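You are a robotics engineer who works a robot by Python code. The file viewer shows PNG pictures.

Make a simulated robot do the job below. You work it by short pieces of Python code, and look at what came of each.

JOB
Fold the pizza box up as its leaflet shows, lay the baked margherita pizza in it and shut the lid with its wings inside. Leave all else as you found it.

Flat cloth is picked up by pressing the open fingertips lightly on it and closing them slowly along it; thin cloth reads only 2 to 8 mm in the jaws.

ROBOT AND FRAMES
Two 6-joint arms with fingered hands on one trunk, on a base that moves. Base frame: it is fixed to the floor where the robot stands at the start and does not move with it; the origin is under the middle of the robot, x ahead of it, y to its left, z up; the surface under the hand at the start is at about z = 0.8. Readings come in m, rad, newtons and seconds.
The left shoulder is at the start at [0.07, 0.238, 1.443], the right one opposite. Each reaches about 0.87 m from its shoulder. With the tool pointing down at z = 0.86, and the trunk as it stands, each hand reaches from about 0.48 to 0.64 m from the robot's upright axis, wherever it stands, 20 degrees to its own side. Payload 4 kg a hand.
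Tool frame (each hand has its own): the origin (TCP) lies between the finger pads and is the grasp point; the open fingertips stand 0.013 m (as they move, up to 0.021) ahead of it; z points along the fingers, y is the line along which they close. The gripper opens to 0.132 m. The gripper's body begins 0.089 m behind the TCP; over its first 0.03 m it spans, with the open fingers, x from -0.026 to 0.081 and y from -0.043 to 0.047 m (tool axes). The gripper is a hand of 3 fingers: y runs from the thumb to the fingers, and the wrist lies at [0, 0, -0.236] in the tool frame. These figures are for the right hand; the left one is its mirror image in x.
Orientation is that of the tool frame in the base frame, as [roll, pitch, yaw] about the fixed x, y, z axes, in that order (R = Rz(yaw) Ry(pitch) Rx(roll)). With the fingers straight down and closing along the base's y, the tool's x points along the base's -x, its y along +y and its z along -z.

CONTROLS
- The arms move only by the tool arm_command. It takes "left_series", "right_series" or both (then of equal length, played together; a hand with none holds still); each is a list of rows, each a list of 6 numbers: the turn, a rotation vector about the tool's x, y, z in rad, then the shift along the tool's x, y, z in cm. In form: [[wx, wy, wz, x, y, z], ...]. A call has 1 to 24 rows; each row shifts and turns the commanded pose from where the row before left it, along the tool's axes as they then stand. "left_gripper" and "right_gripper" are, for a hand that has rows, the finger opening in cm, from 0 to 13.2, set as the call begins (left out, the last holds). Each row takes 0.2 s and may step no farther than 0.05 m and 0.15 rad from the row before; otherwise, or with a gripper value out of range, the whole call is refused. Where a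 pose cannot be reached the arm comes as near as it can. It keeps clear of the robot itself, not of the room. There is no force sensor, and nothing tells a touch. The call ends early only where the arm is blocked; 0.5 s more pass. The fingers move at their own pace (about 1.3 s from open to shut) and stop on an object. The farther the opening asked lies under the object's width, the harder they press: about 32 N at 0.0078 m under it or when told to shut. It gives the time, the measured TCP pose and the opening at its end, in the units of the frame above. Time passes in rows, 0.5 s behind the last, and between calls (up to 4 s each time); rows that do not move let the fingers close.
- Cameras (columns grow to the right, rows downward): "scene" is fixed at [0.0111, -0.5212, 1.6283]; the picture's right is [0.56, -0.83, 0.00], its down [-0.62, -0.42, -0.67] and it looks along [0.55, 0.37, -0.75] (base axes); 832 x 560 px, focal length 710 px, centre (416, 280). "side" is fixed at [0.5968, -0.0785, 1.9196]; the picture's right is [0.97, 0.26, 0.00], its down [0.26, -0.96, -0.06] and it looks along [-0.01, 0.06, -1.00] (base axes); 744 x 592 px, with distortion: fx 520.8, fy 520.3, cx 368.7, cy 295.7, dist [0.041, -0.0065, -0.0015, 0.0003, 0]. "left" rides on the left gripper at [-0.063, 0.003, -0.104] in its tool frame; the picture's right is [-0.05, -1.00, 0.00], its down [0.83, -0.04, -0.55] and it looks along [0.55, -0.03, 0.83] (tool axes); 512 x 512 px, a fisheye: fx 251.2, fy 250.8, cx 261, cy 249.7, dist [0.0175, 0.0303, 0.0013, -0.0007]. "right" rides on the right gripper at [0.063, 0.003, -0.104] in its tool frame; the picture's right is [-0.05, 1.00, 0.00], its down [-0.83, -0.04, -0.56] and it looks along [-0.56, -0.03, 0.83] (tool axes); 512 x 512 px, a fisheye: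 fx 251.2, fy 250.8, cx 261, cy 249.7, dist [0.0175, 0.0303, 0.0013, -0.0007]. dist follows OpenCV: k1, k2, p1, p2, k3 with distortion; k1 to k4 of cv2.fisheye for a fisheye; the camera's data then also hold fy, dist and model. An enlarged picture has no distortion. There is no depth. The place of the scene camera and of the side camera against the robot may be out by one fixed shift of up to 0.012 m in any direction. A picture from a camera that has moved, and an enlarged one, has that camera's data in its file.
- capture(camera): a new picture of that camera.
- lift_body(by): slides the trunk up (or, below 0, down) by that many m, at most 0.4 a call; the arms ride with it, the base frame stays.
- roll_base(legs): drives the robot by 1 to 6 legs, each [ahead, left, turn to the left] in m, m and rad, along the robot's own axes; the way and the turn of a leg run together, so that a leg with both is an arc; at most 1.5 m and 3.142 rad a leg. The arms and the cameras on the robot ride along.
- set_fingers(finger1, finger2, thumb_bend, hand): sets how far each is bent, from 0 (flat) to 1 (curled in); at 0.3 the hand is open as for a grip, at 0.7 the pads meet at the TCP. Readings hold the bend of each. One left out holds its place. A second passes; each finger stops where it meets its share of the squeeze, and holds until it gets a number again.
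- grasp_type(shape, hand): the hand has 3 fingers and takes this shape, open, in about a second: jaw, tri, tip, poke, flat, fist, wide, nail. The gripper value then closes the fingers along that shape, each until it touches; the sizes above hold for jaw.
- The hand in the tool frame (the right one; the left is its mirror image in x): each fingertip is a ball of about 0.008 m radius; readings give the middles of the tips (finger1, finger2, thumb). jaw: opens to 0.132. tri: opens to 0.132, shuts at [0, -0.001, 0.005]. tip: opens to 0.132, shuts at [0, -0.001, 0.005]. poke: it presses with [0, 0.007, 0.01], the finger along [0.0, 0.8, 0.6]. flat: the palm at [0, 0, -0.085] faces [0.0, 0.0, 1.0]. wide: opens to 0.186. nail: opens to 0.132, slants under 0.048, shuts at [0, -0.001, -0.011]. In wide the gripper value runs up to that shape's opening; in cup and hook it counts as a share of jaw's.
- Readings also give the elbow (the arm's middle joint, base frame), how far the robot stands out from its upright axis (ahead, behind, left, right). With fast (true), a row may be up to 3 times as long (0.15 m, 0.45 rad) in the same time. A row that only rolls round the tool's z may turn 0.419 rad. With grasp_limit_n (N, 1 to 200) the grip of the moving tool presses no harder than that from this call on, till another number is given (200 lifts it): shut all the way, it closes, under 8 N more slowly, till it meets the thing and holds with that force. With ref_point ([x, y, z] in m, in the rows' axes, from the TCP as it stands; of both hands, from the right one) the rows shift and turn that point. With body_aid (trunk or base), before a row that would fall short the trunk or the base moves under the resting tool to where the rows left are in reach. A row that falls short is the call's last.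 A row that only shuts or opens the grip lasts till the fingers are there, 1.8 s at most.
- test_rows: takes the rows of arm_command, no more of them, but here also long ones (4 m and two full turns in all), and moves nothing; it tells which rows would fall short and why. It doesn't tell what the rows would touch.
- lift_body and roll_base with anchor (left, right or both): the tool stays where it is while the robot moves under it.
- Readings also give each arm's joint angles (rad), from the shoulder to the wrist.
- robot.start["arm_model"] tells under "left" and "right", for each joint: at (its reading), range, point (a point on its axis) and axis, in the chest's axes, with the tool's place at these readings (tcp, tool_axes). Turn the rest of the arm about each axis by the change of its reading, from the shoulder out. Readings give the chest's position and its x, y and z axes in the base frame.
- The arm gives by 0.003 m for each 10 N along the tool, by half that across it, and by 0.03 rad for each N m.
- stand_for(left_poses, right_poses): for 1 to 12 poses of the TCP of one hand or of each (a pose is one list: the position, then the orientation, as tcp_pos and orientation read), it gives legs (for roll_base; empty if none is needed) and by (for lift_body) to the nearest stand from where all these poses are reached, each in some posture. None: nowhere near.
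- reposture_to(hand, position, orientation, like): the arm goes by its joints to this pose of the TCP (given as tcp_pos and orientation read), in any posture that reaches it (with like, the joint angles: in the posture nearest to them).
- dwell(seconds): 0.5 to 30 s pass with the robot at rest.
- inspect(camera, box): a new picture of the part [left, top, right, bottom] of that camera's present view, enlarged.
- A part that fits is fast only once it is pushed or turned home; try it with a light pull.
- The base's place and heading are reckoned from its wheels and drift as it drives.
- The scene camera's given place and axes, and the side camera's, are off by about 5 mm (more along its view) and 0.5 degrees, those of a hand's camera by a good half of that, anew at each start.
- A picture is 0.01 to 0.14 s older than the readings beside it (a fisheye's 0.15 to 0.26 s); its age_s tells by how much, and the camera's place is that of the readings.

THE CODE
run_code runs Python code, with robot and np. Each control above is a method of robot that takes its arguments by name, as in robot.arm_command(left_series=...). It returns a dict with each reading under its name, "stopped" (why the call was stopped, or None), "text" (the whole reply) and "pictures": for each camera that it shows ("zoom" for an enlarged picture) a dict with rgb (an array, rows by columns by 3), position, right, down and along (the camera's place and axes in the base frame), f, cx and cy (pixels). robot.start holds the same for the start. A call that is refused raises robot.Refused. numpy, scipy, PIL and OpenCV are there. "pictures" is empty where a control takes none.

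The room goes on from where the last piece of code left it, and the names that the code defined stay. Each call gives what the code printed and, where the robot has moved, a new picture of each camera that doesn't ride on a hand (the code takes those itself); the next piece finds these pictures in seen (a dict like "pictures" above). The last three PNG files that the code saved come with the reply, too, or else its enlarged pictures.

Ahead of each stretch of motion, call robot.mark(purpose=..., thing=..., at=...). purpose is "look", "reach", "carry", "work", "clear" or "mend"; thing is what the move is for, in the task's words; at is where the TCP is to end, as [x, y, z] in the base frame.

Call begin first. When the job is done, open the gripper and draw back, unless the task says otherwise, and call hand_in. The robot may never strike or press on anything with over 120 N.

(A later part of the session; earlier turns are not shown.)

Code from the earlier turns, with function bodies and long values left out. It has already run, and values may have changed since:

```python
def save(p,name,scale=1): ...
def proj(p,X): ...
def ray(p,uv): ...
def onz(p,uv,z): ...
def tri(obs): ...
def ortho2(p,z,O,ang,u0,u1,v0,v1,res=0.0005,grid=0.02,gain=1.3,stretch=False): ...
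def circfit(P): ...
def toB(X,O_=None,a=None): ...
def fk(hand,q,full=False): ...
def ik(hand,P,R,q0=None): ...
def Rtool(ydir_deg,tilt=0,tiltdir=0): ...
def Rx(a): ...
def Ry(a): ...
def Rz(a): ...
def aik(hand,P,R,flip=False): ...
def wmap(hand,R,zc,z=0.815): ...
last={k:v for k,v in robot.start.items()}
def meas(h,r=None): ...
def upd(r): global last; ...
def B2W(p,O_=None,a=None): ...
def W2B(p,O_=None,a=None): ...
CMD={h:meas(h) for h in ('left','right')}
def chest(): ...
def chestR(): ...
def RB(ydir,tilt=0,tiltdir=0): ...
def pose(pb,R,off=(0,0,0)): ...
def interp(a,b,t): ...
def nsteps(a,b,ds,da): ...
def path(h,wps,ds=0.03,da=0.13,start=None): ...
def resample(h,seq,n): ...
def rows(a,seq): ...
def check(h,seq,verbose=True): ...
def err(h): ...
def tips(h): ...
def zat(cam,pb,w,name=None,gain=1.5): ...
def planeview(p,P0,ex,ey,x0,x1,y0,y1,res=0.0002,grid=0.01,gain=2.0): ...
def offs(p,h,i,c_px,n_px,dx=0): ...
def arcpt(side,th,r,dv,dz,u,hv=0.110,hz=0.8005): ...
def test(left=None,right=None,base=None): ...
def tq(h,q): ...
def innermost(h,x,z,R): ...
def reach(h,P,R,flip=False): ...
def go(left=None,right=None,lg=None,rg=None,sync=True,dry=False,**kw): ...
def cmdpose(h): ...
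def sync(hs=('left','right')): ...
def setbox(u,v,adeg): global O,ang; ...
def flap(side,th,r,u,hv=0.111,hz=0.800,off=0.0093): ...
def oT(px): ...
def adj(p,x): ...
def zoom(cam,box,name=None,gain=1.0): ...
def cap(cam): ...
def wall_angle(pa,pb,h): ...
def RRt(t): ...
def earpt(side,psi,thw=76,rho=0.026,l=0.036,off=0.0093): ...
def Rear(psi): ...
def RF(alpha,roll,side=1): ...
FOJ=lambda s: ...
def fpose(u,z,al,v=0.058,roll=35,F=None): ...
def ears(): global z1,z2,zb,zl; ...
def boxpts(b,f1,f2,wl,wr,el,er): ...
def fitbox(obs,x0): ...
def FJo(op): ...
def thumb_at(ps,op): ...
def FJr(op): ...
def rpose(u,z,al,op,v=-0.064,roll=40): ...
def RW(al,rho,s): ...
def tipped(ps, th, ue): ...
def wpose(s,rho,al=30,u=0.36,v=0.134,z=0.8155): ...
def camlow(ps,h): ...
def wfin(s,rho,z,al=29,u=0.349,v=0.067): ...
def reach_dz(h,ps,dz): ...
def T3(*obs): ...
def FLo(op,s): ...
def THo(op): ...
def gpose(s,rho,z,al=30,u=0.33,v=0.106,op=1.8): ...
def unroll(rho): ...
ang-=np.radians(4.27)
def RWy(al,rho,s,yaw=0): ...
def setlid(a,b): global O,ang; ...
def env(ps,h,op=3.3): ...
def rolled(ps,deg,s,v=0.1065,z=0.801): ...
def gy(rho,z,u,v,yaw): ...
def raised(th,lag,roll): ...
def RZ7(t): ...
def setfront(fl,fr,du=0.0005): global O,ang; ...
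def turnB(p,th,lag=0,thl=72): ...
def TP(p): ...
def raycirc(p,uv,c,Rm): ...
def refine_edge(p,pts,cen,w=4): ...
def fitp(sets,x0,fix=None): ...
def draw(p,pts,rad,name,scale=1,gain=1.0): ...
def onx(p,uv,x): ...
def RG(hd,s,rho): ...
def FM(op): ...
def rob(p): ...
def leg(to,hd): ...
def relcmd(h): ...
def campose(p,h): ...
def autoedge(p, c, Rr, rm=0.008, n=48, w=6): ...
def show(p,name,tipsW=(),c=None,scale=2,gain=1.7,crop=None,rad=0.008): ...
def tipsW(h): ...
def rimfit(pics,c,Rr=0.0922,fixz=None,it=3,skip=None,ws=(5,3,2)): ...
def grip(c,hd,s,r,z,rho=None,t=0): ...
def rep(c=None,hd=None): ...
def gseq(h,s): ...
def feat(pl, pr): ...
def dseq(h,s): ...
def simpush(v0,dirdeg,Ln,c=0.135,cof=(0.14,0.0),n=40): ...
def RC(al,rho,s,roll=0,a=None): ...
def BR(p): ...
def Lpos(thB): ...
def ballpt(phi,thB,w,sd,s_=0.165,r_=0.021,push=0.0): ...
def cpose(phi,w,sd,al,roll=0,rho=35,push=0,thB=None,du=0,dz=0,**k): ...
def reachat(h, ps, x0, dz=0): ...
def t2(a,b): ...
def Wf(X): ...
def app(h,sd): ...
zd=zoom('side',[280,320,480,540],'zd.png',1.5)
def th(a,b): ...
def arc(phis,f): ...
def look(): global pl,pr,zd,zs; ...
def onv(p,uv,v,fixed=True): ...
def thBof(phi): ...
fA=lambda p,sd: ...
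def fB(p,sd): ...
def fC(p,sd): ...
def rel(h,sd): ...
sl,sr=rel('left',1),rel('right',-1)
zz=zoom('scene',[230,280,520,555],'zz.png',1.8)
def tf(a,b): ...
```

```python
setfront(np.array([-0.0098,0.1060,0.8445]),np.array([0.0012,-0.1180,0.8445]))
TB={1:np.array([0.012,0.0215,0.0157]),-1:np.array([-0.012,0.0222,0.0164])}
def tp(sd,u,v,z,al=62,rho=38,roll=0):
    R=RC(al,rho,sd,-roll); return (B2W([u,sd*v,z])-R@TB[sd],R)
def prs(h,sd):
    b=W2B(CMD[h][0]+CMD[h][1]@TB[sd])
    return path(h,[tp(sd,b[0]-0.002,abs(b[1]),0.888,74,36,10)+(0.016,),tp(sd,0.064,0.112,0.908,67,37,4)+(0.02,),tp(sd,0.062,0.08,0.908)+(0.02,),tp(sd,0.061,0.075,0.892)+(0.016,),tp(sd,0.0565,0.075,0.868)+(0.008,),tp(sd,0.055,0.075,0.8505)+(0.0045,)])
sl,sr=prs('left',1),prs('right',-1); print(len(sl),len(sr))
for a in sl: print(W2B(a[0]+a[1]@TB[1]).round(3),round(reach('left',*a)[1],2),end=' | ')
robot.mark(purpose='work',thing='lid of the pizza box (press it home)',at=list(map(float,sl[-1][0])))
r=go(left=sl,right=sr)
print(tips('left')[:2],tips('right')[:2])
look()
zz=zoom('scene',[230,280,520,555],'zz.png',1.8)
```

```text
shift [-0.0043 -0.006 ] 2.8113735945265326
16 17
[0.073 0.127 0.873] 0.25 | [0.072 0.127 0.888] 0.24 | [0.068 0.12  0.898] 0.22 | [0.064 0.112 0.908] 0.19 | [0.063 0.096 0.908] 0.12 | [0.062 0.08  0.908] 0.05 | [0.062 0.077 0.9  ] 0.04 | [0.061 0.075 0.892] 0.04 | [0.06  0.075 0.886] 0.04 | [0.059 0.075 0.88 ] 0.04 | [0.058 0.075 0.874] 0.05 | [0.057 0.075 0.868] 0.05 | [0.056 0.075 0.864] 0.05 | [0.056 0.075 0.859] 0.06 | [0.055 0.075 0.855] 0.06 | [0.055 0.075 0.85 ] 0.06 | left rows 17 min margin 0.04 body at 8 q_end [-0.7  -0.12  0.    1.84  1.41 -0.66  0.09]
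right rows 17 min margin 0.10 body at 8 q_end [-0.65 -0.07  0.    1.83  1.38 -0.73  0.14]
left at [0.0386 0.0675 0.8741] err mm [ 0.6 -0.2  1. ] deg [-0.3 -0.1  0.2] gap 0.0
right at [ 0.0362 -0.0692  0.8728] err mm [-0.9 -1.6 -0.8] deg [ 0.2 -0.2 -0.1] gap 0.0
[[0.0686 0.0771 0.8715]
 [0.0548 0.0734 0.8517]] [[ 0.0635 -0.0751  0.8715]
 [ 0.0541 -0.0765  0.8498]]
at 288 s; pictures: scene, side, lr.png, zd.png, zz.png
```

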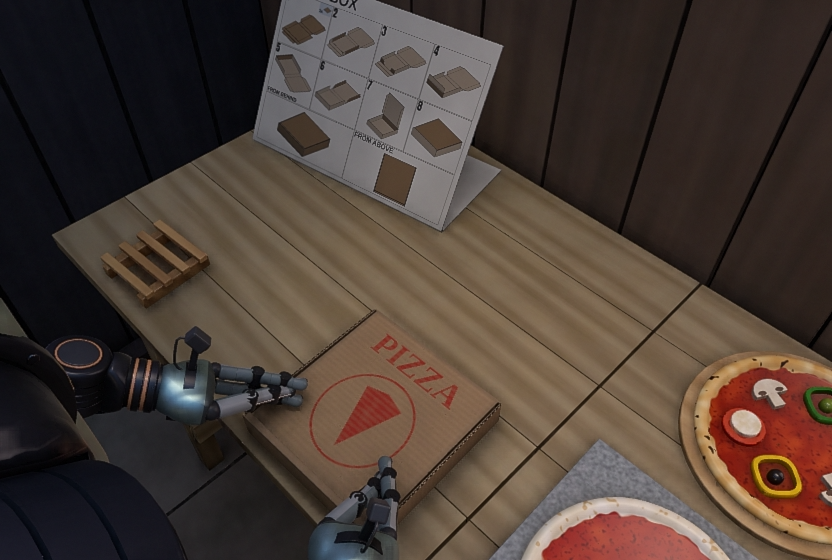

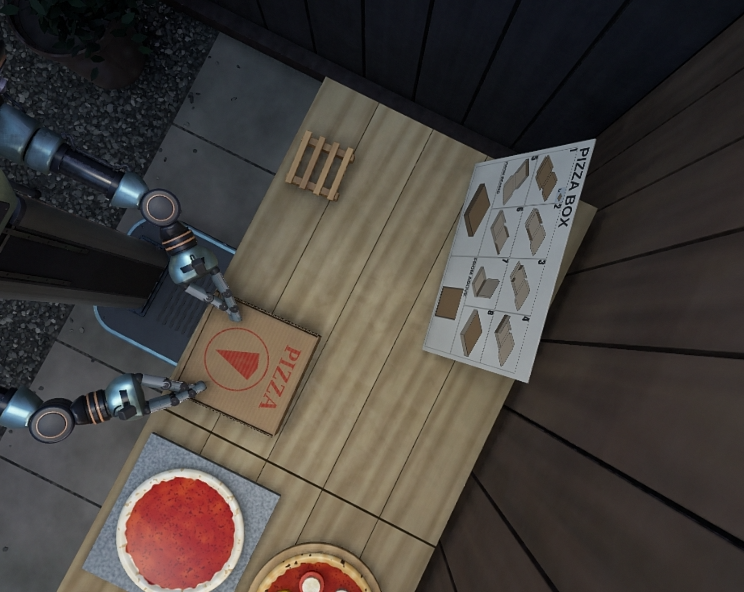

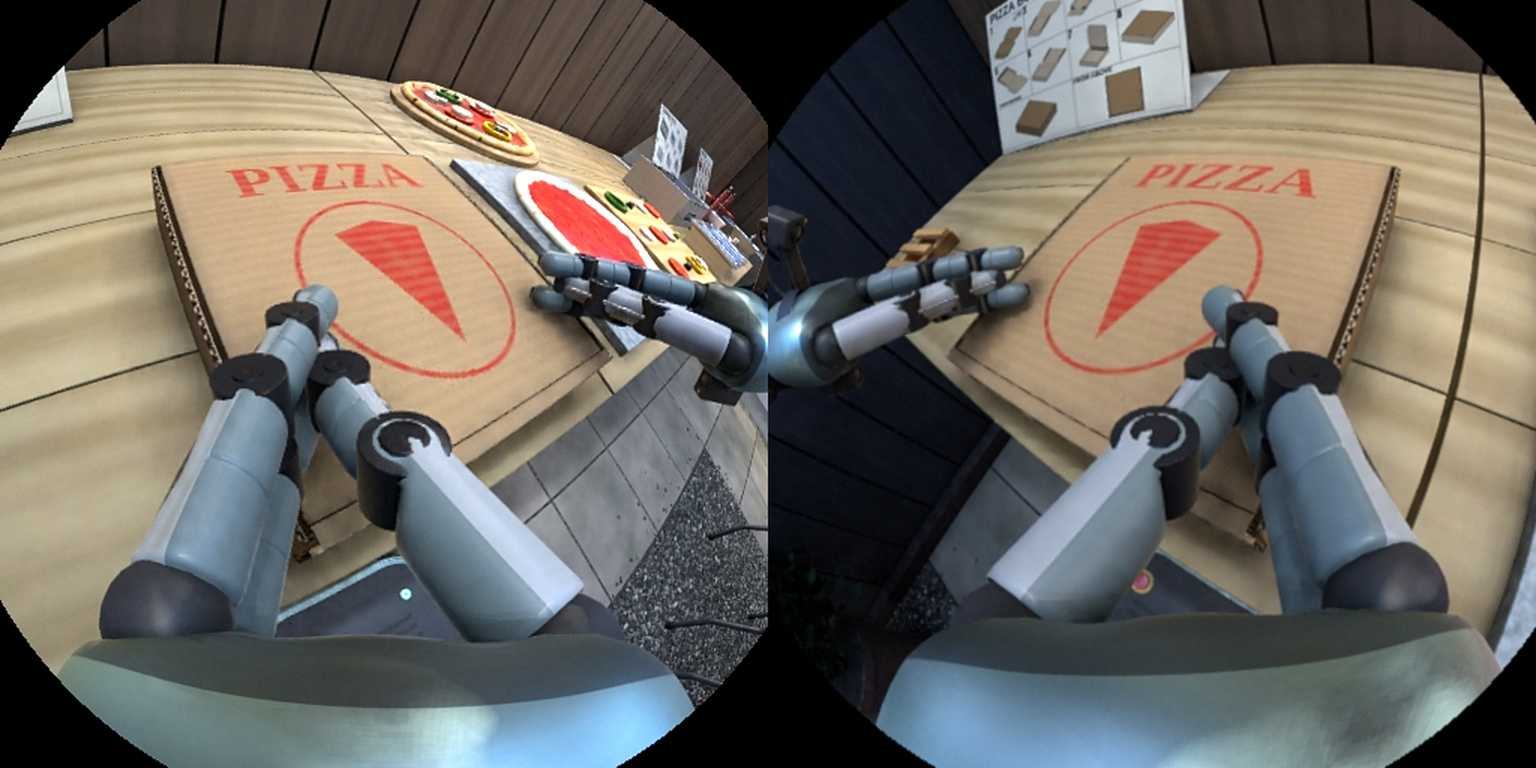

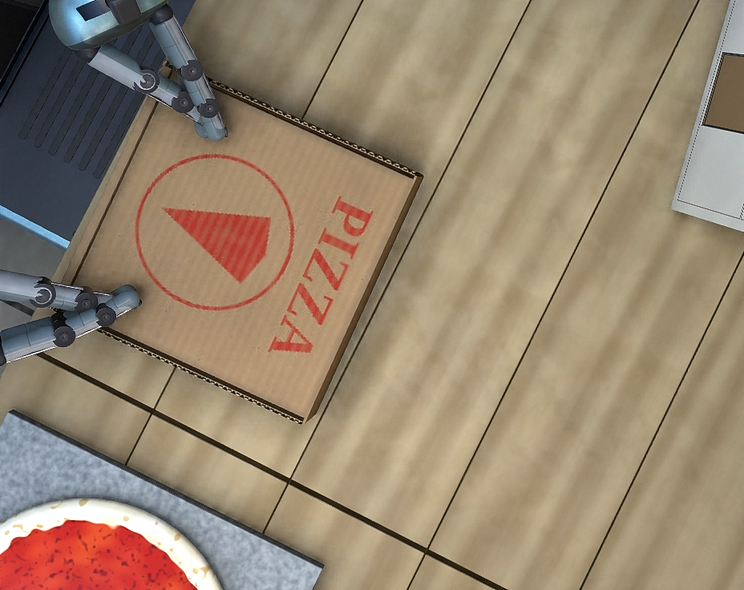

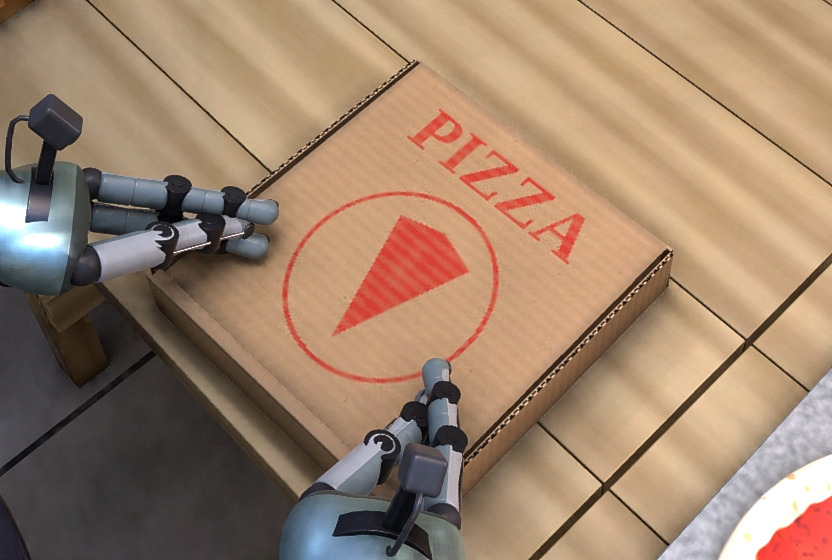

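```python
def up(h,sd): return path(h,[tp(sd,0.055,0.077,0.862)+(0.012,),tp(sd,0.045,0.105,0.895)+(0.022,)])
sl,sr=up('left',1),up('right',-1)
robot.mark(purpose='clear',thing='pizza box',at=list(map(float,sl[-1][0])))
r=go(left=sl,right=sr)
look()
zz=zoom('scene',[230,280,520,555],'zz.png',1.8)
```

```text
left rows 4 min margin 0.06 body at 0 q_end [-0.8  -0.01  0.    2.03  1.38 -0.64  0.26]
right rows 4 min margin 0.11 body at 0 q_end [-0.74  0.06  0.    2.01  1.37 -0.71  0.3 ]
left at [0.0283 0.0986 0.9174] err mm [ 0.3  0.9 -0.2] deg [-0.3  0.1  0.2] gap 0.0
right at [ 0.0273 -0.0981  0.9194] err mm [ 0.2 -0.4  1.3] deg [0.1 0.1 0.1] gap 0.0
at 290 s; pictures: scene, side, lr.png, zd.png, zz.png
```

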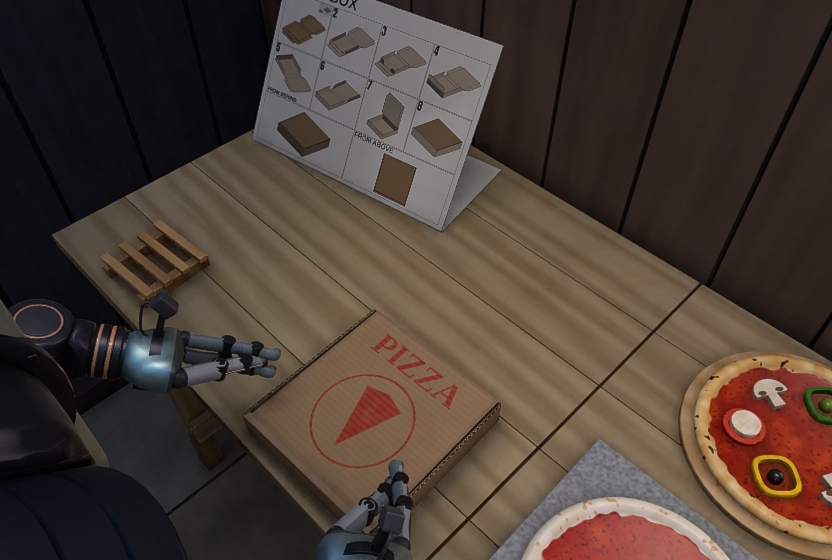

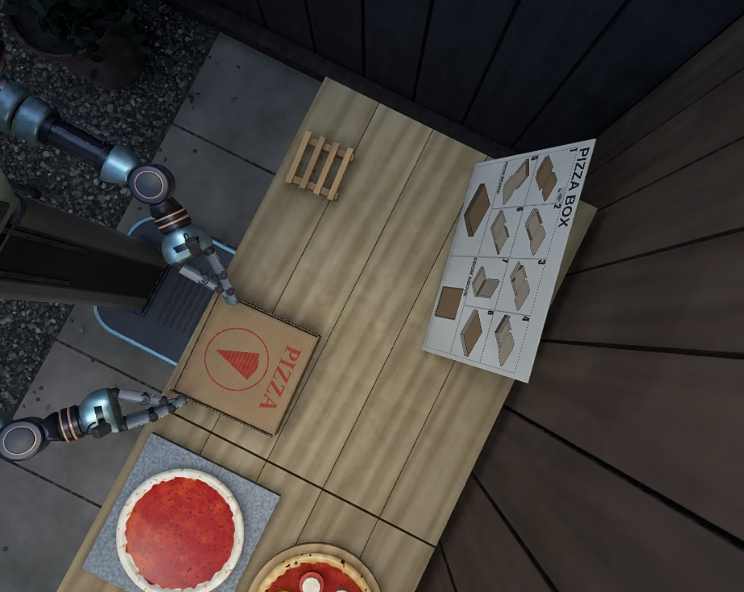

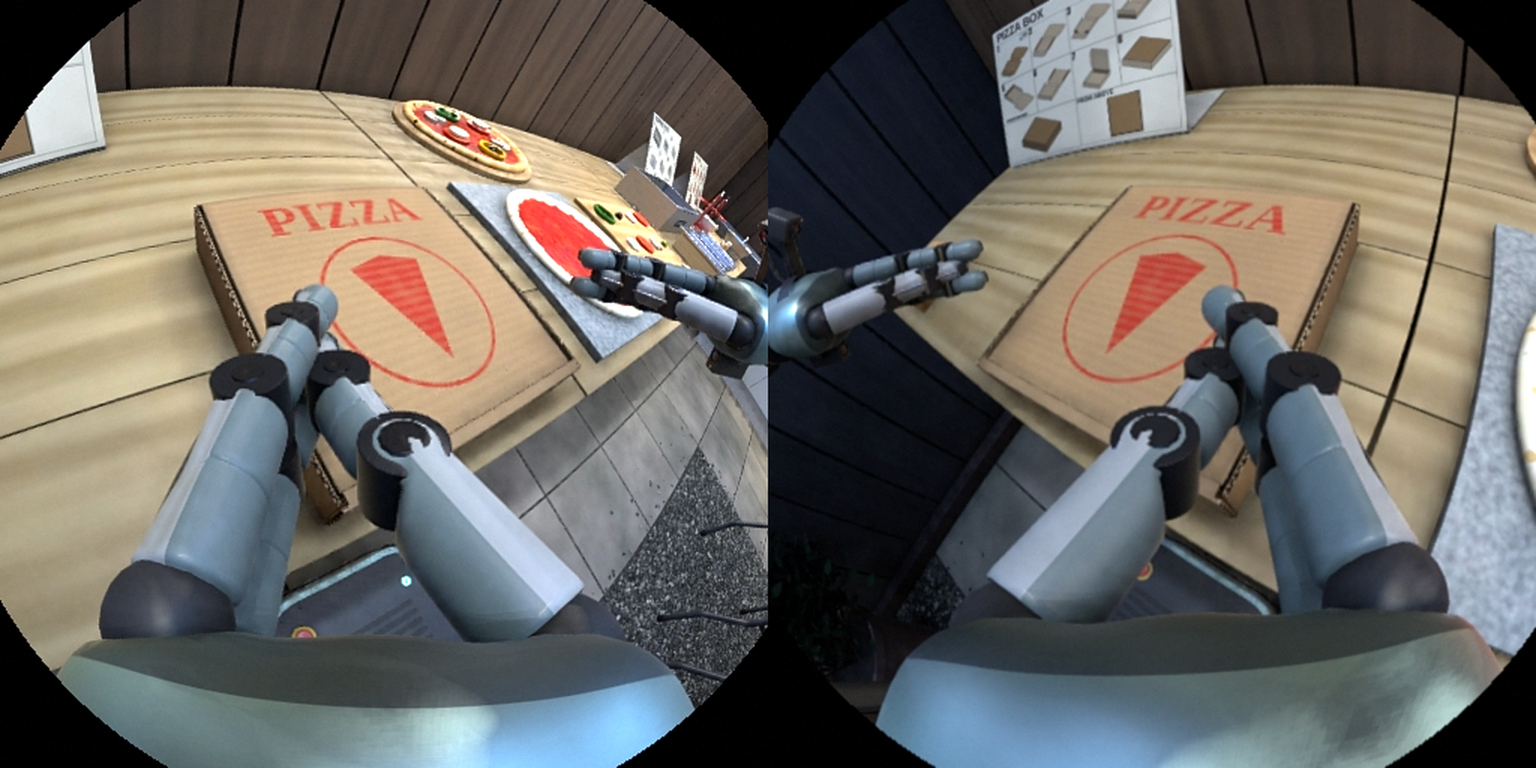

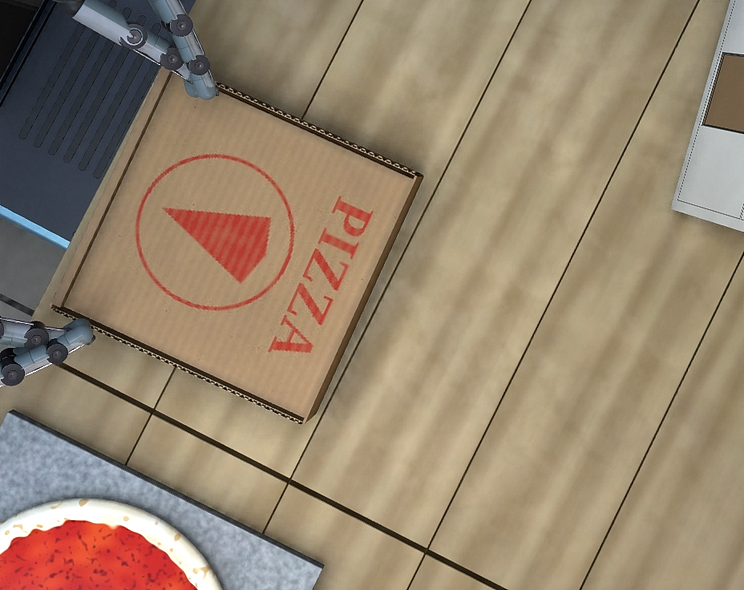

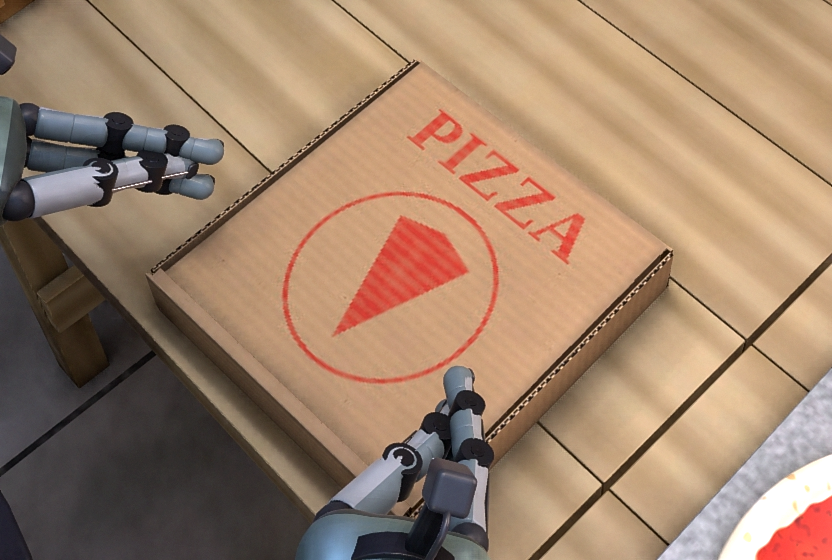

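```python
def away(h,sd): return path(h,[tp(sd,0.03,0.21,0.99,50,30)+(0.03,)])
sl,sr=away('left',1),away('right',-1)
robot.mark(purpose='clear',thing='pizza box',at=list(map(float,sl[-1][0])))
try:
    r=go(left=sl,right=sr,lg=13.2,rg=13.2)
except robot.Refused as e:
    print('refused',e); r=go(left=sl,right=sr)
print(r['left_shape'],r['right_shape'],r['left_fingertips'],r['right_fingertips'])
zd=zoom('side',[155,275,345,445],'zd.png',1.5)
z5=zoom('scene',[235,380,305,450],None); z6=zoom('scene',[455,385,525,455],None)
save(np.hstack([show(z5,None,(),None,0.9,2.0),show(z6,None,(),None,0.9,2.0)]),'c.png')
zz=zoom('scene',[230,280,520,560],'zz.png',1.8)
```

```text
left rows 5 min margin 0.01 j4 at 4 q_end [-1.07  1.    0.    2.5  -0.08 -0.32  2.57]
right rows 5 min margin 0.06 j4 at 4 q_end [-1.    1.15  0.    2.45  0.   -0.26  2.6 ]
left at [0.0202 0.1995 1.015 ] err mm [1.1 0.3 0.2] deg [-0.1  0.  -0.1] gap 0.0
right at [ 0.0184 -0.1968  1.016 ] err mm [0.  2.1 0.5] deg [0.1 0.1 0.1] gap 0.0
flat flat [[-0.0118, 0.0246, 0.016], [0.0118, 0.0215, 0.0163], [-0.0005, 0.0247, 0.0014]] [[0.0116, 0.0199, 0.0159], [-0.012, 0.0222, 0.0164], [-0.0007, 0.0233, 0.0013]]
at 292 s; pictures: scene, side, zd.png, c.png, zz.png
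```

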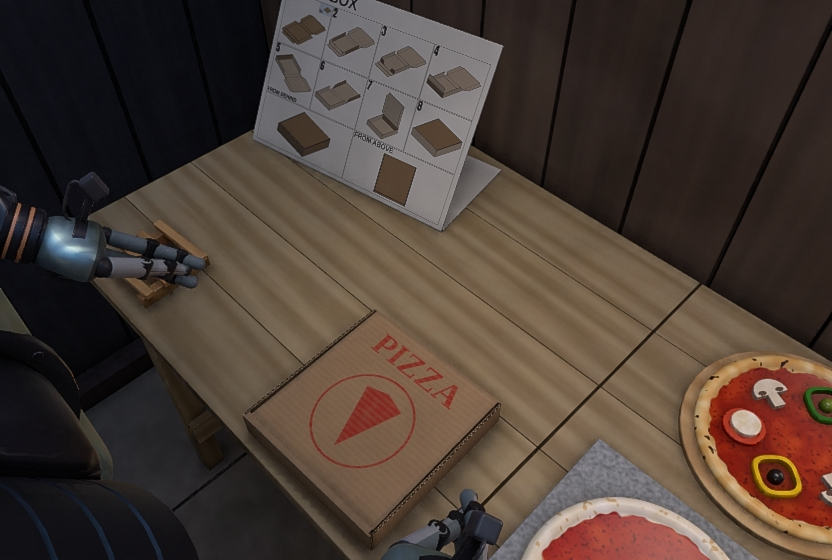

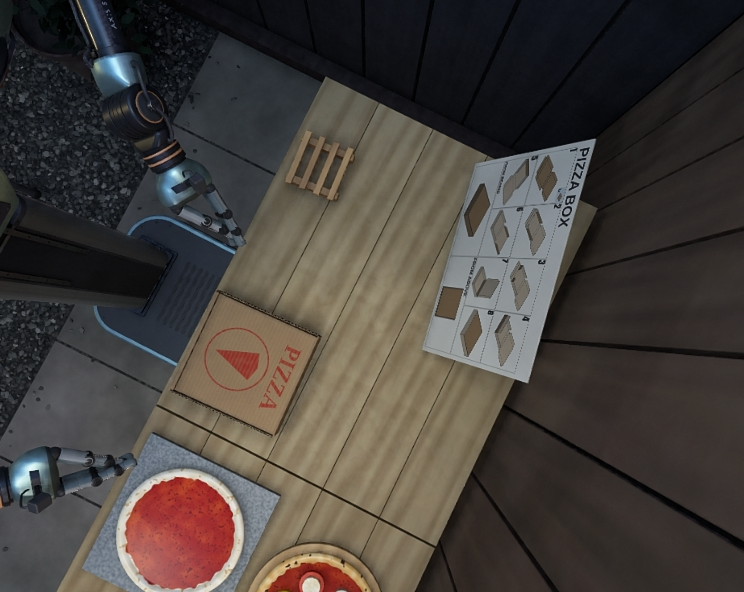

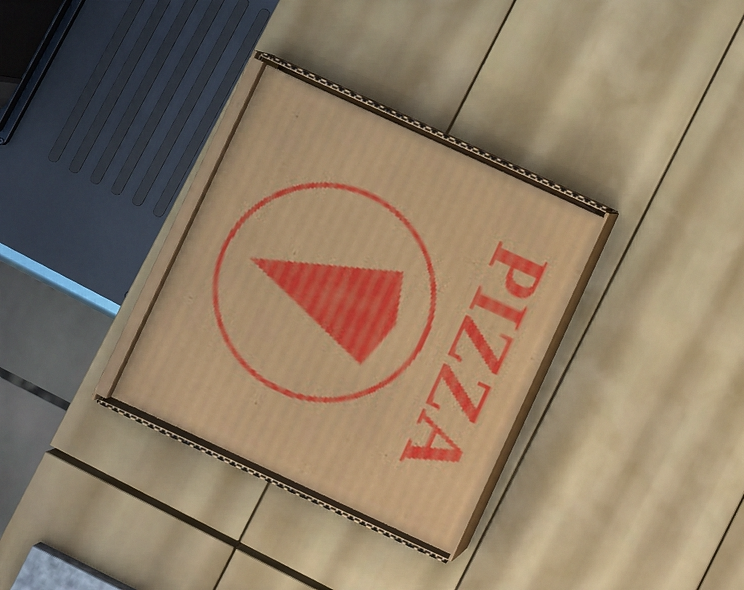

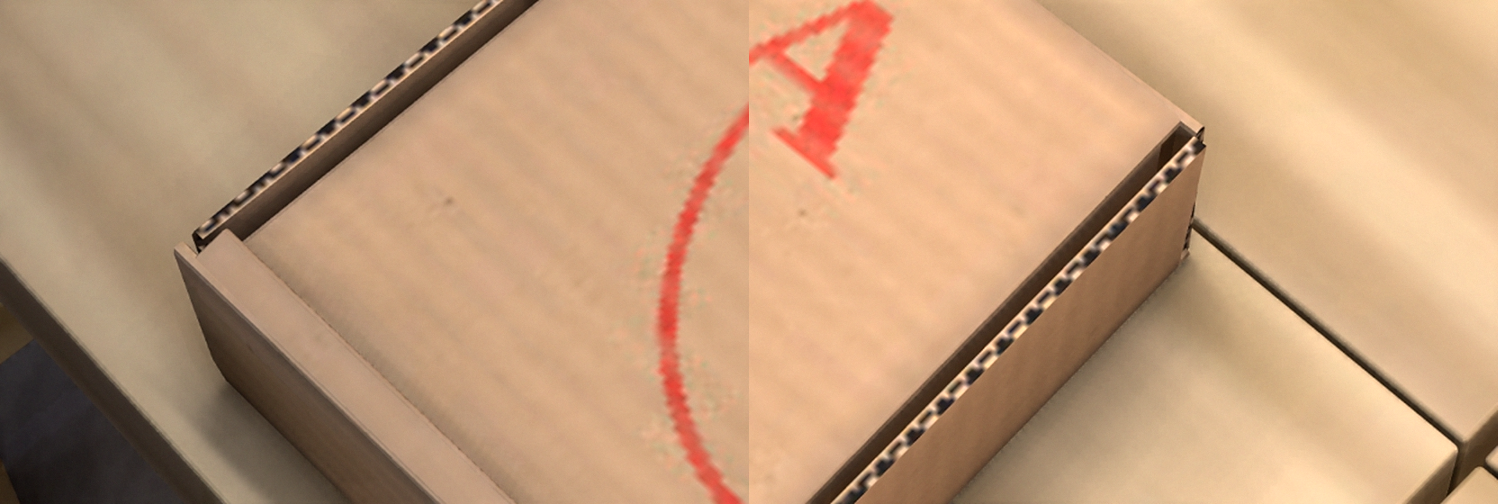

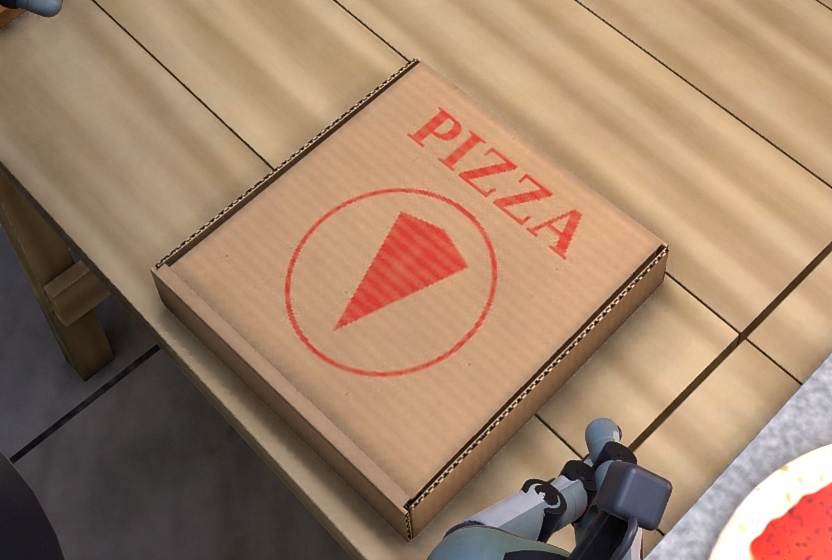

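```python
robot.mark(purpose='clear',thing='pizza box',at=list(map(float,CMD['left'][0])))
r=upd(robot.grasp_type(shape='jaw',hand='left')); r=upd(robot.grasp_type(shape='jaw',hand='right'))
print(r['left_finger_gap'],r['right_finger_gap'])
zz2=zoom('scene',[230,280,520,560],'zz.png',1.8)
pd=cap('side'); s0=robot.start['pictures']['side']['rgb']
save(np.clip(np.hstack([s0,pd['rgb']])*1.4,0,255).astype(np.uint8),'cmp.png')
```

```text
0.1316 0.1319
at 294 s; pictures: scene, side, zz.png, cmp.png
```

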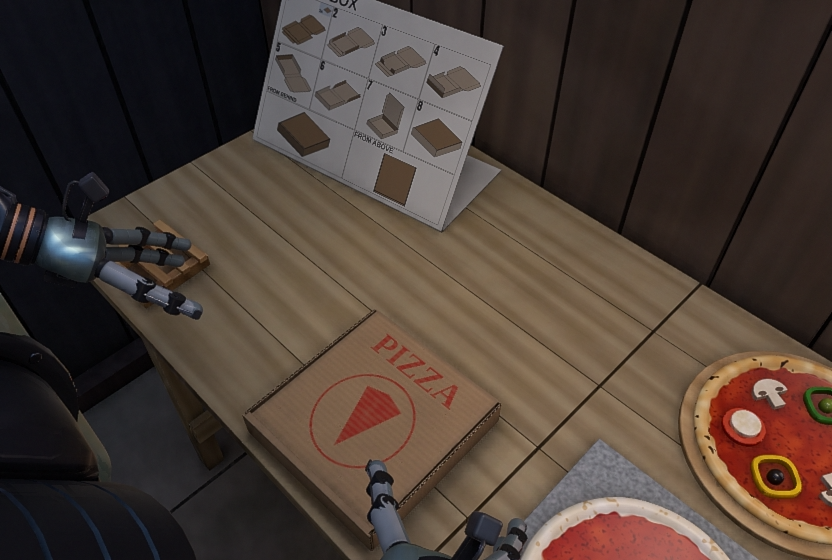

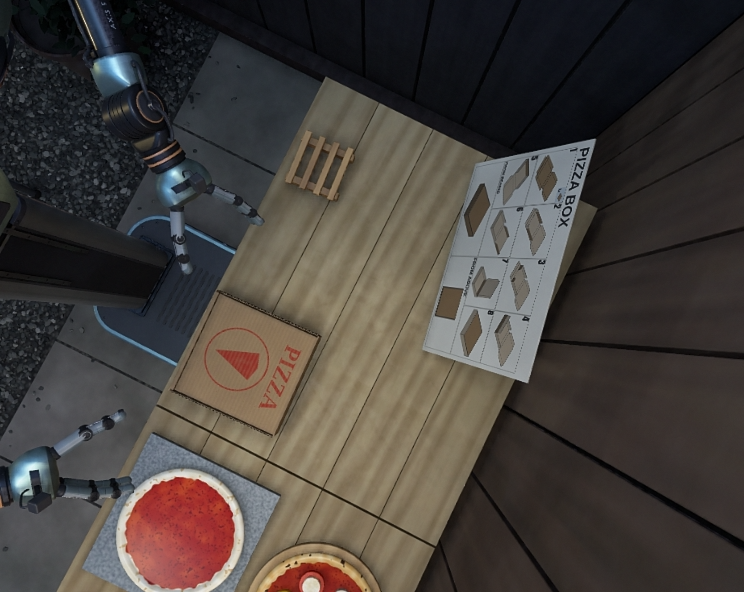

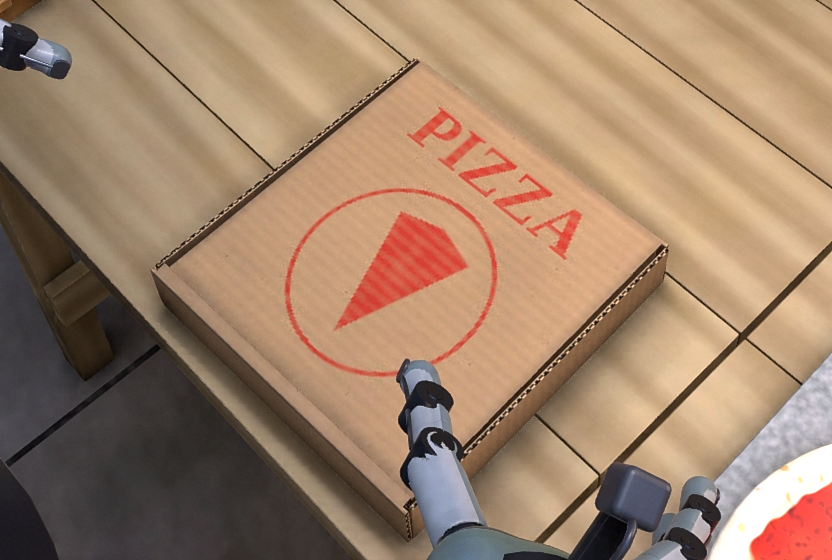

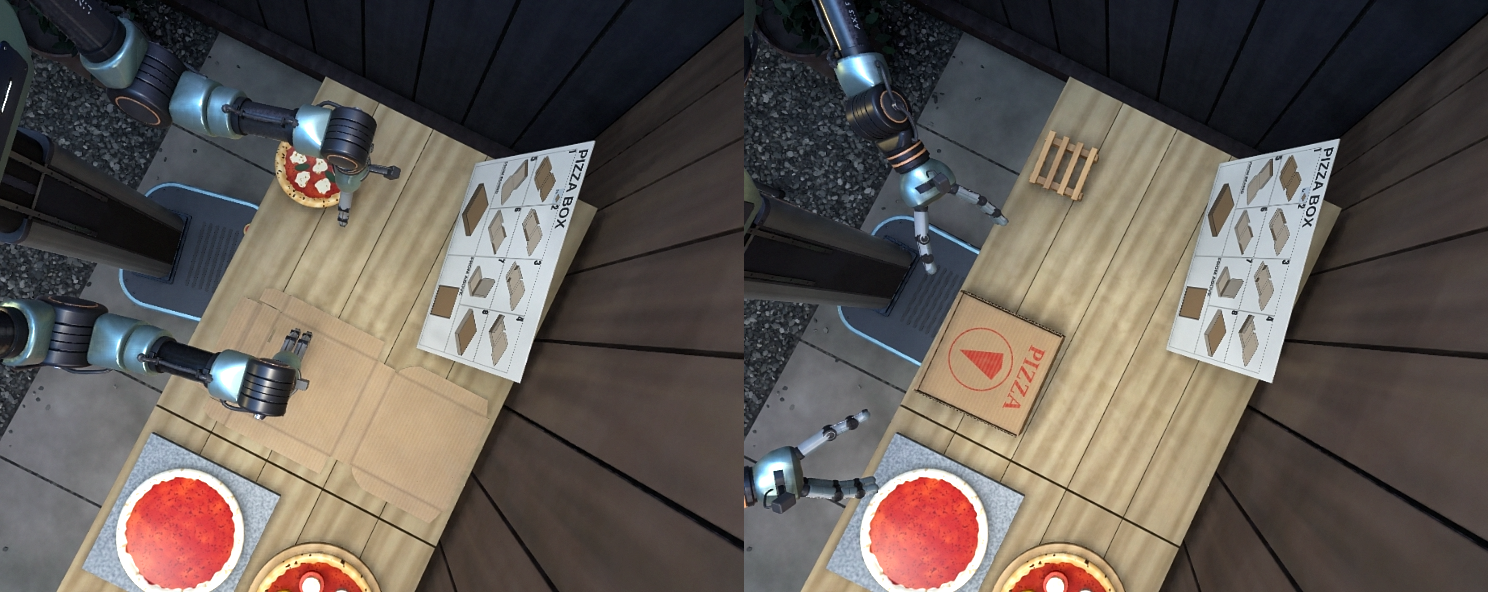

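Request:
hand_in()

```text
Handed in.
```

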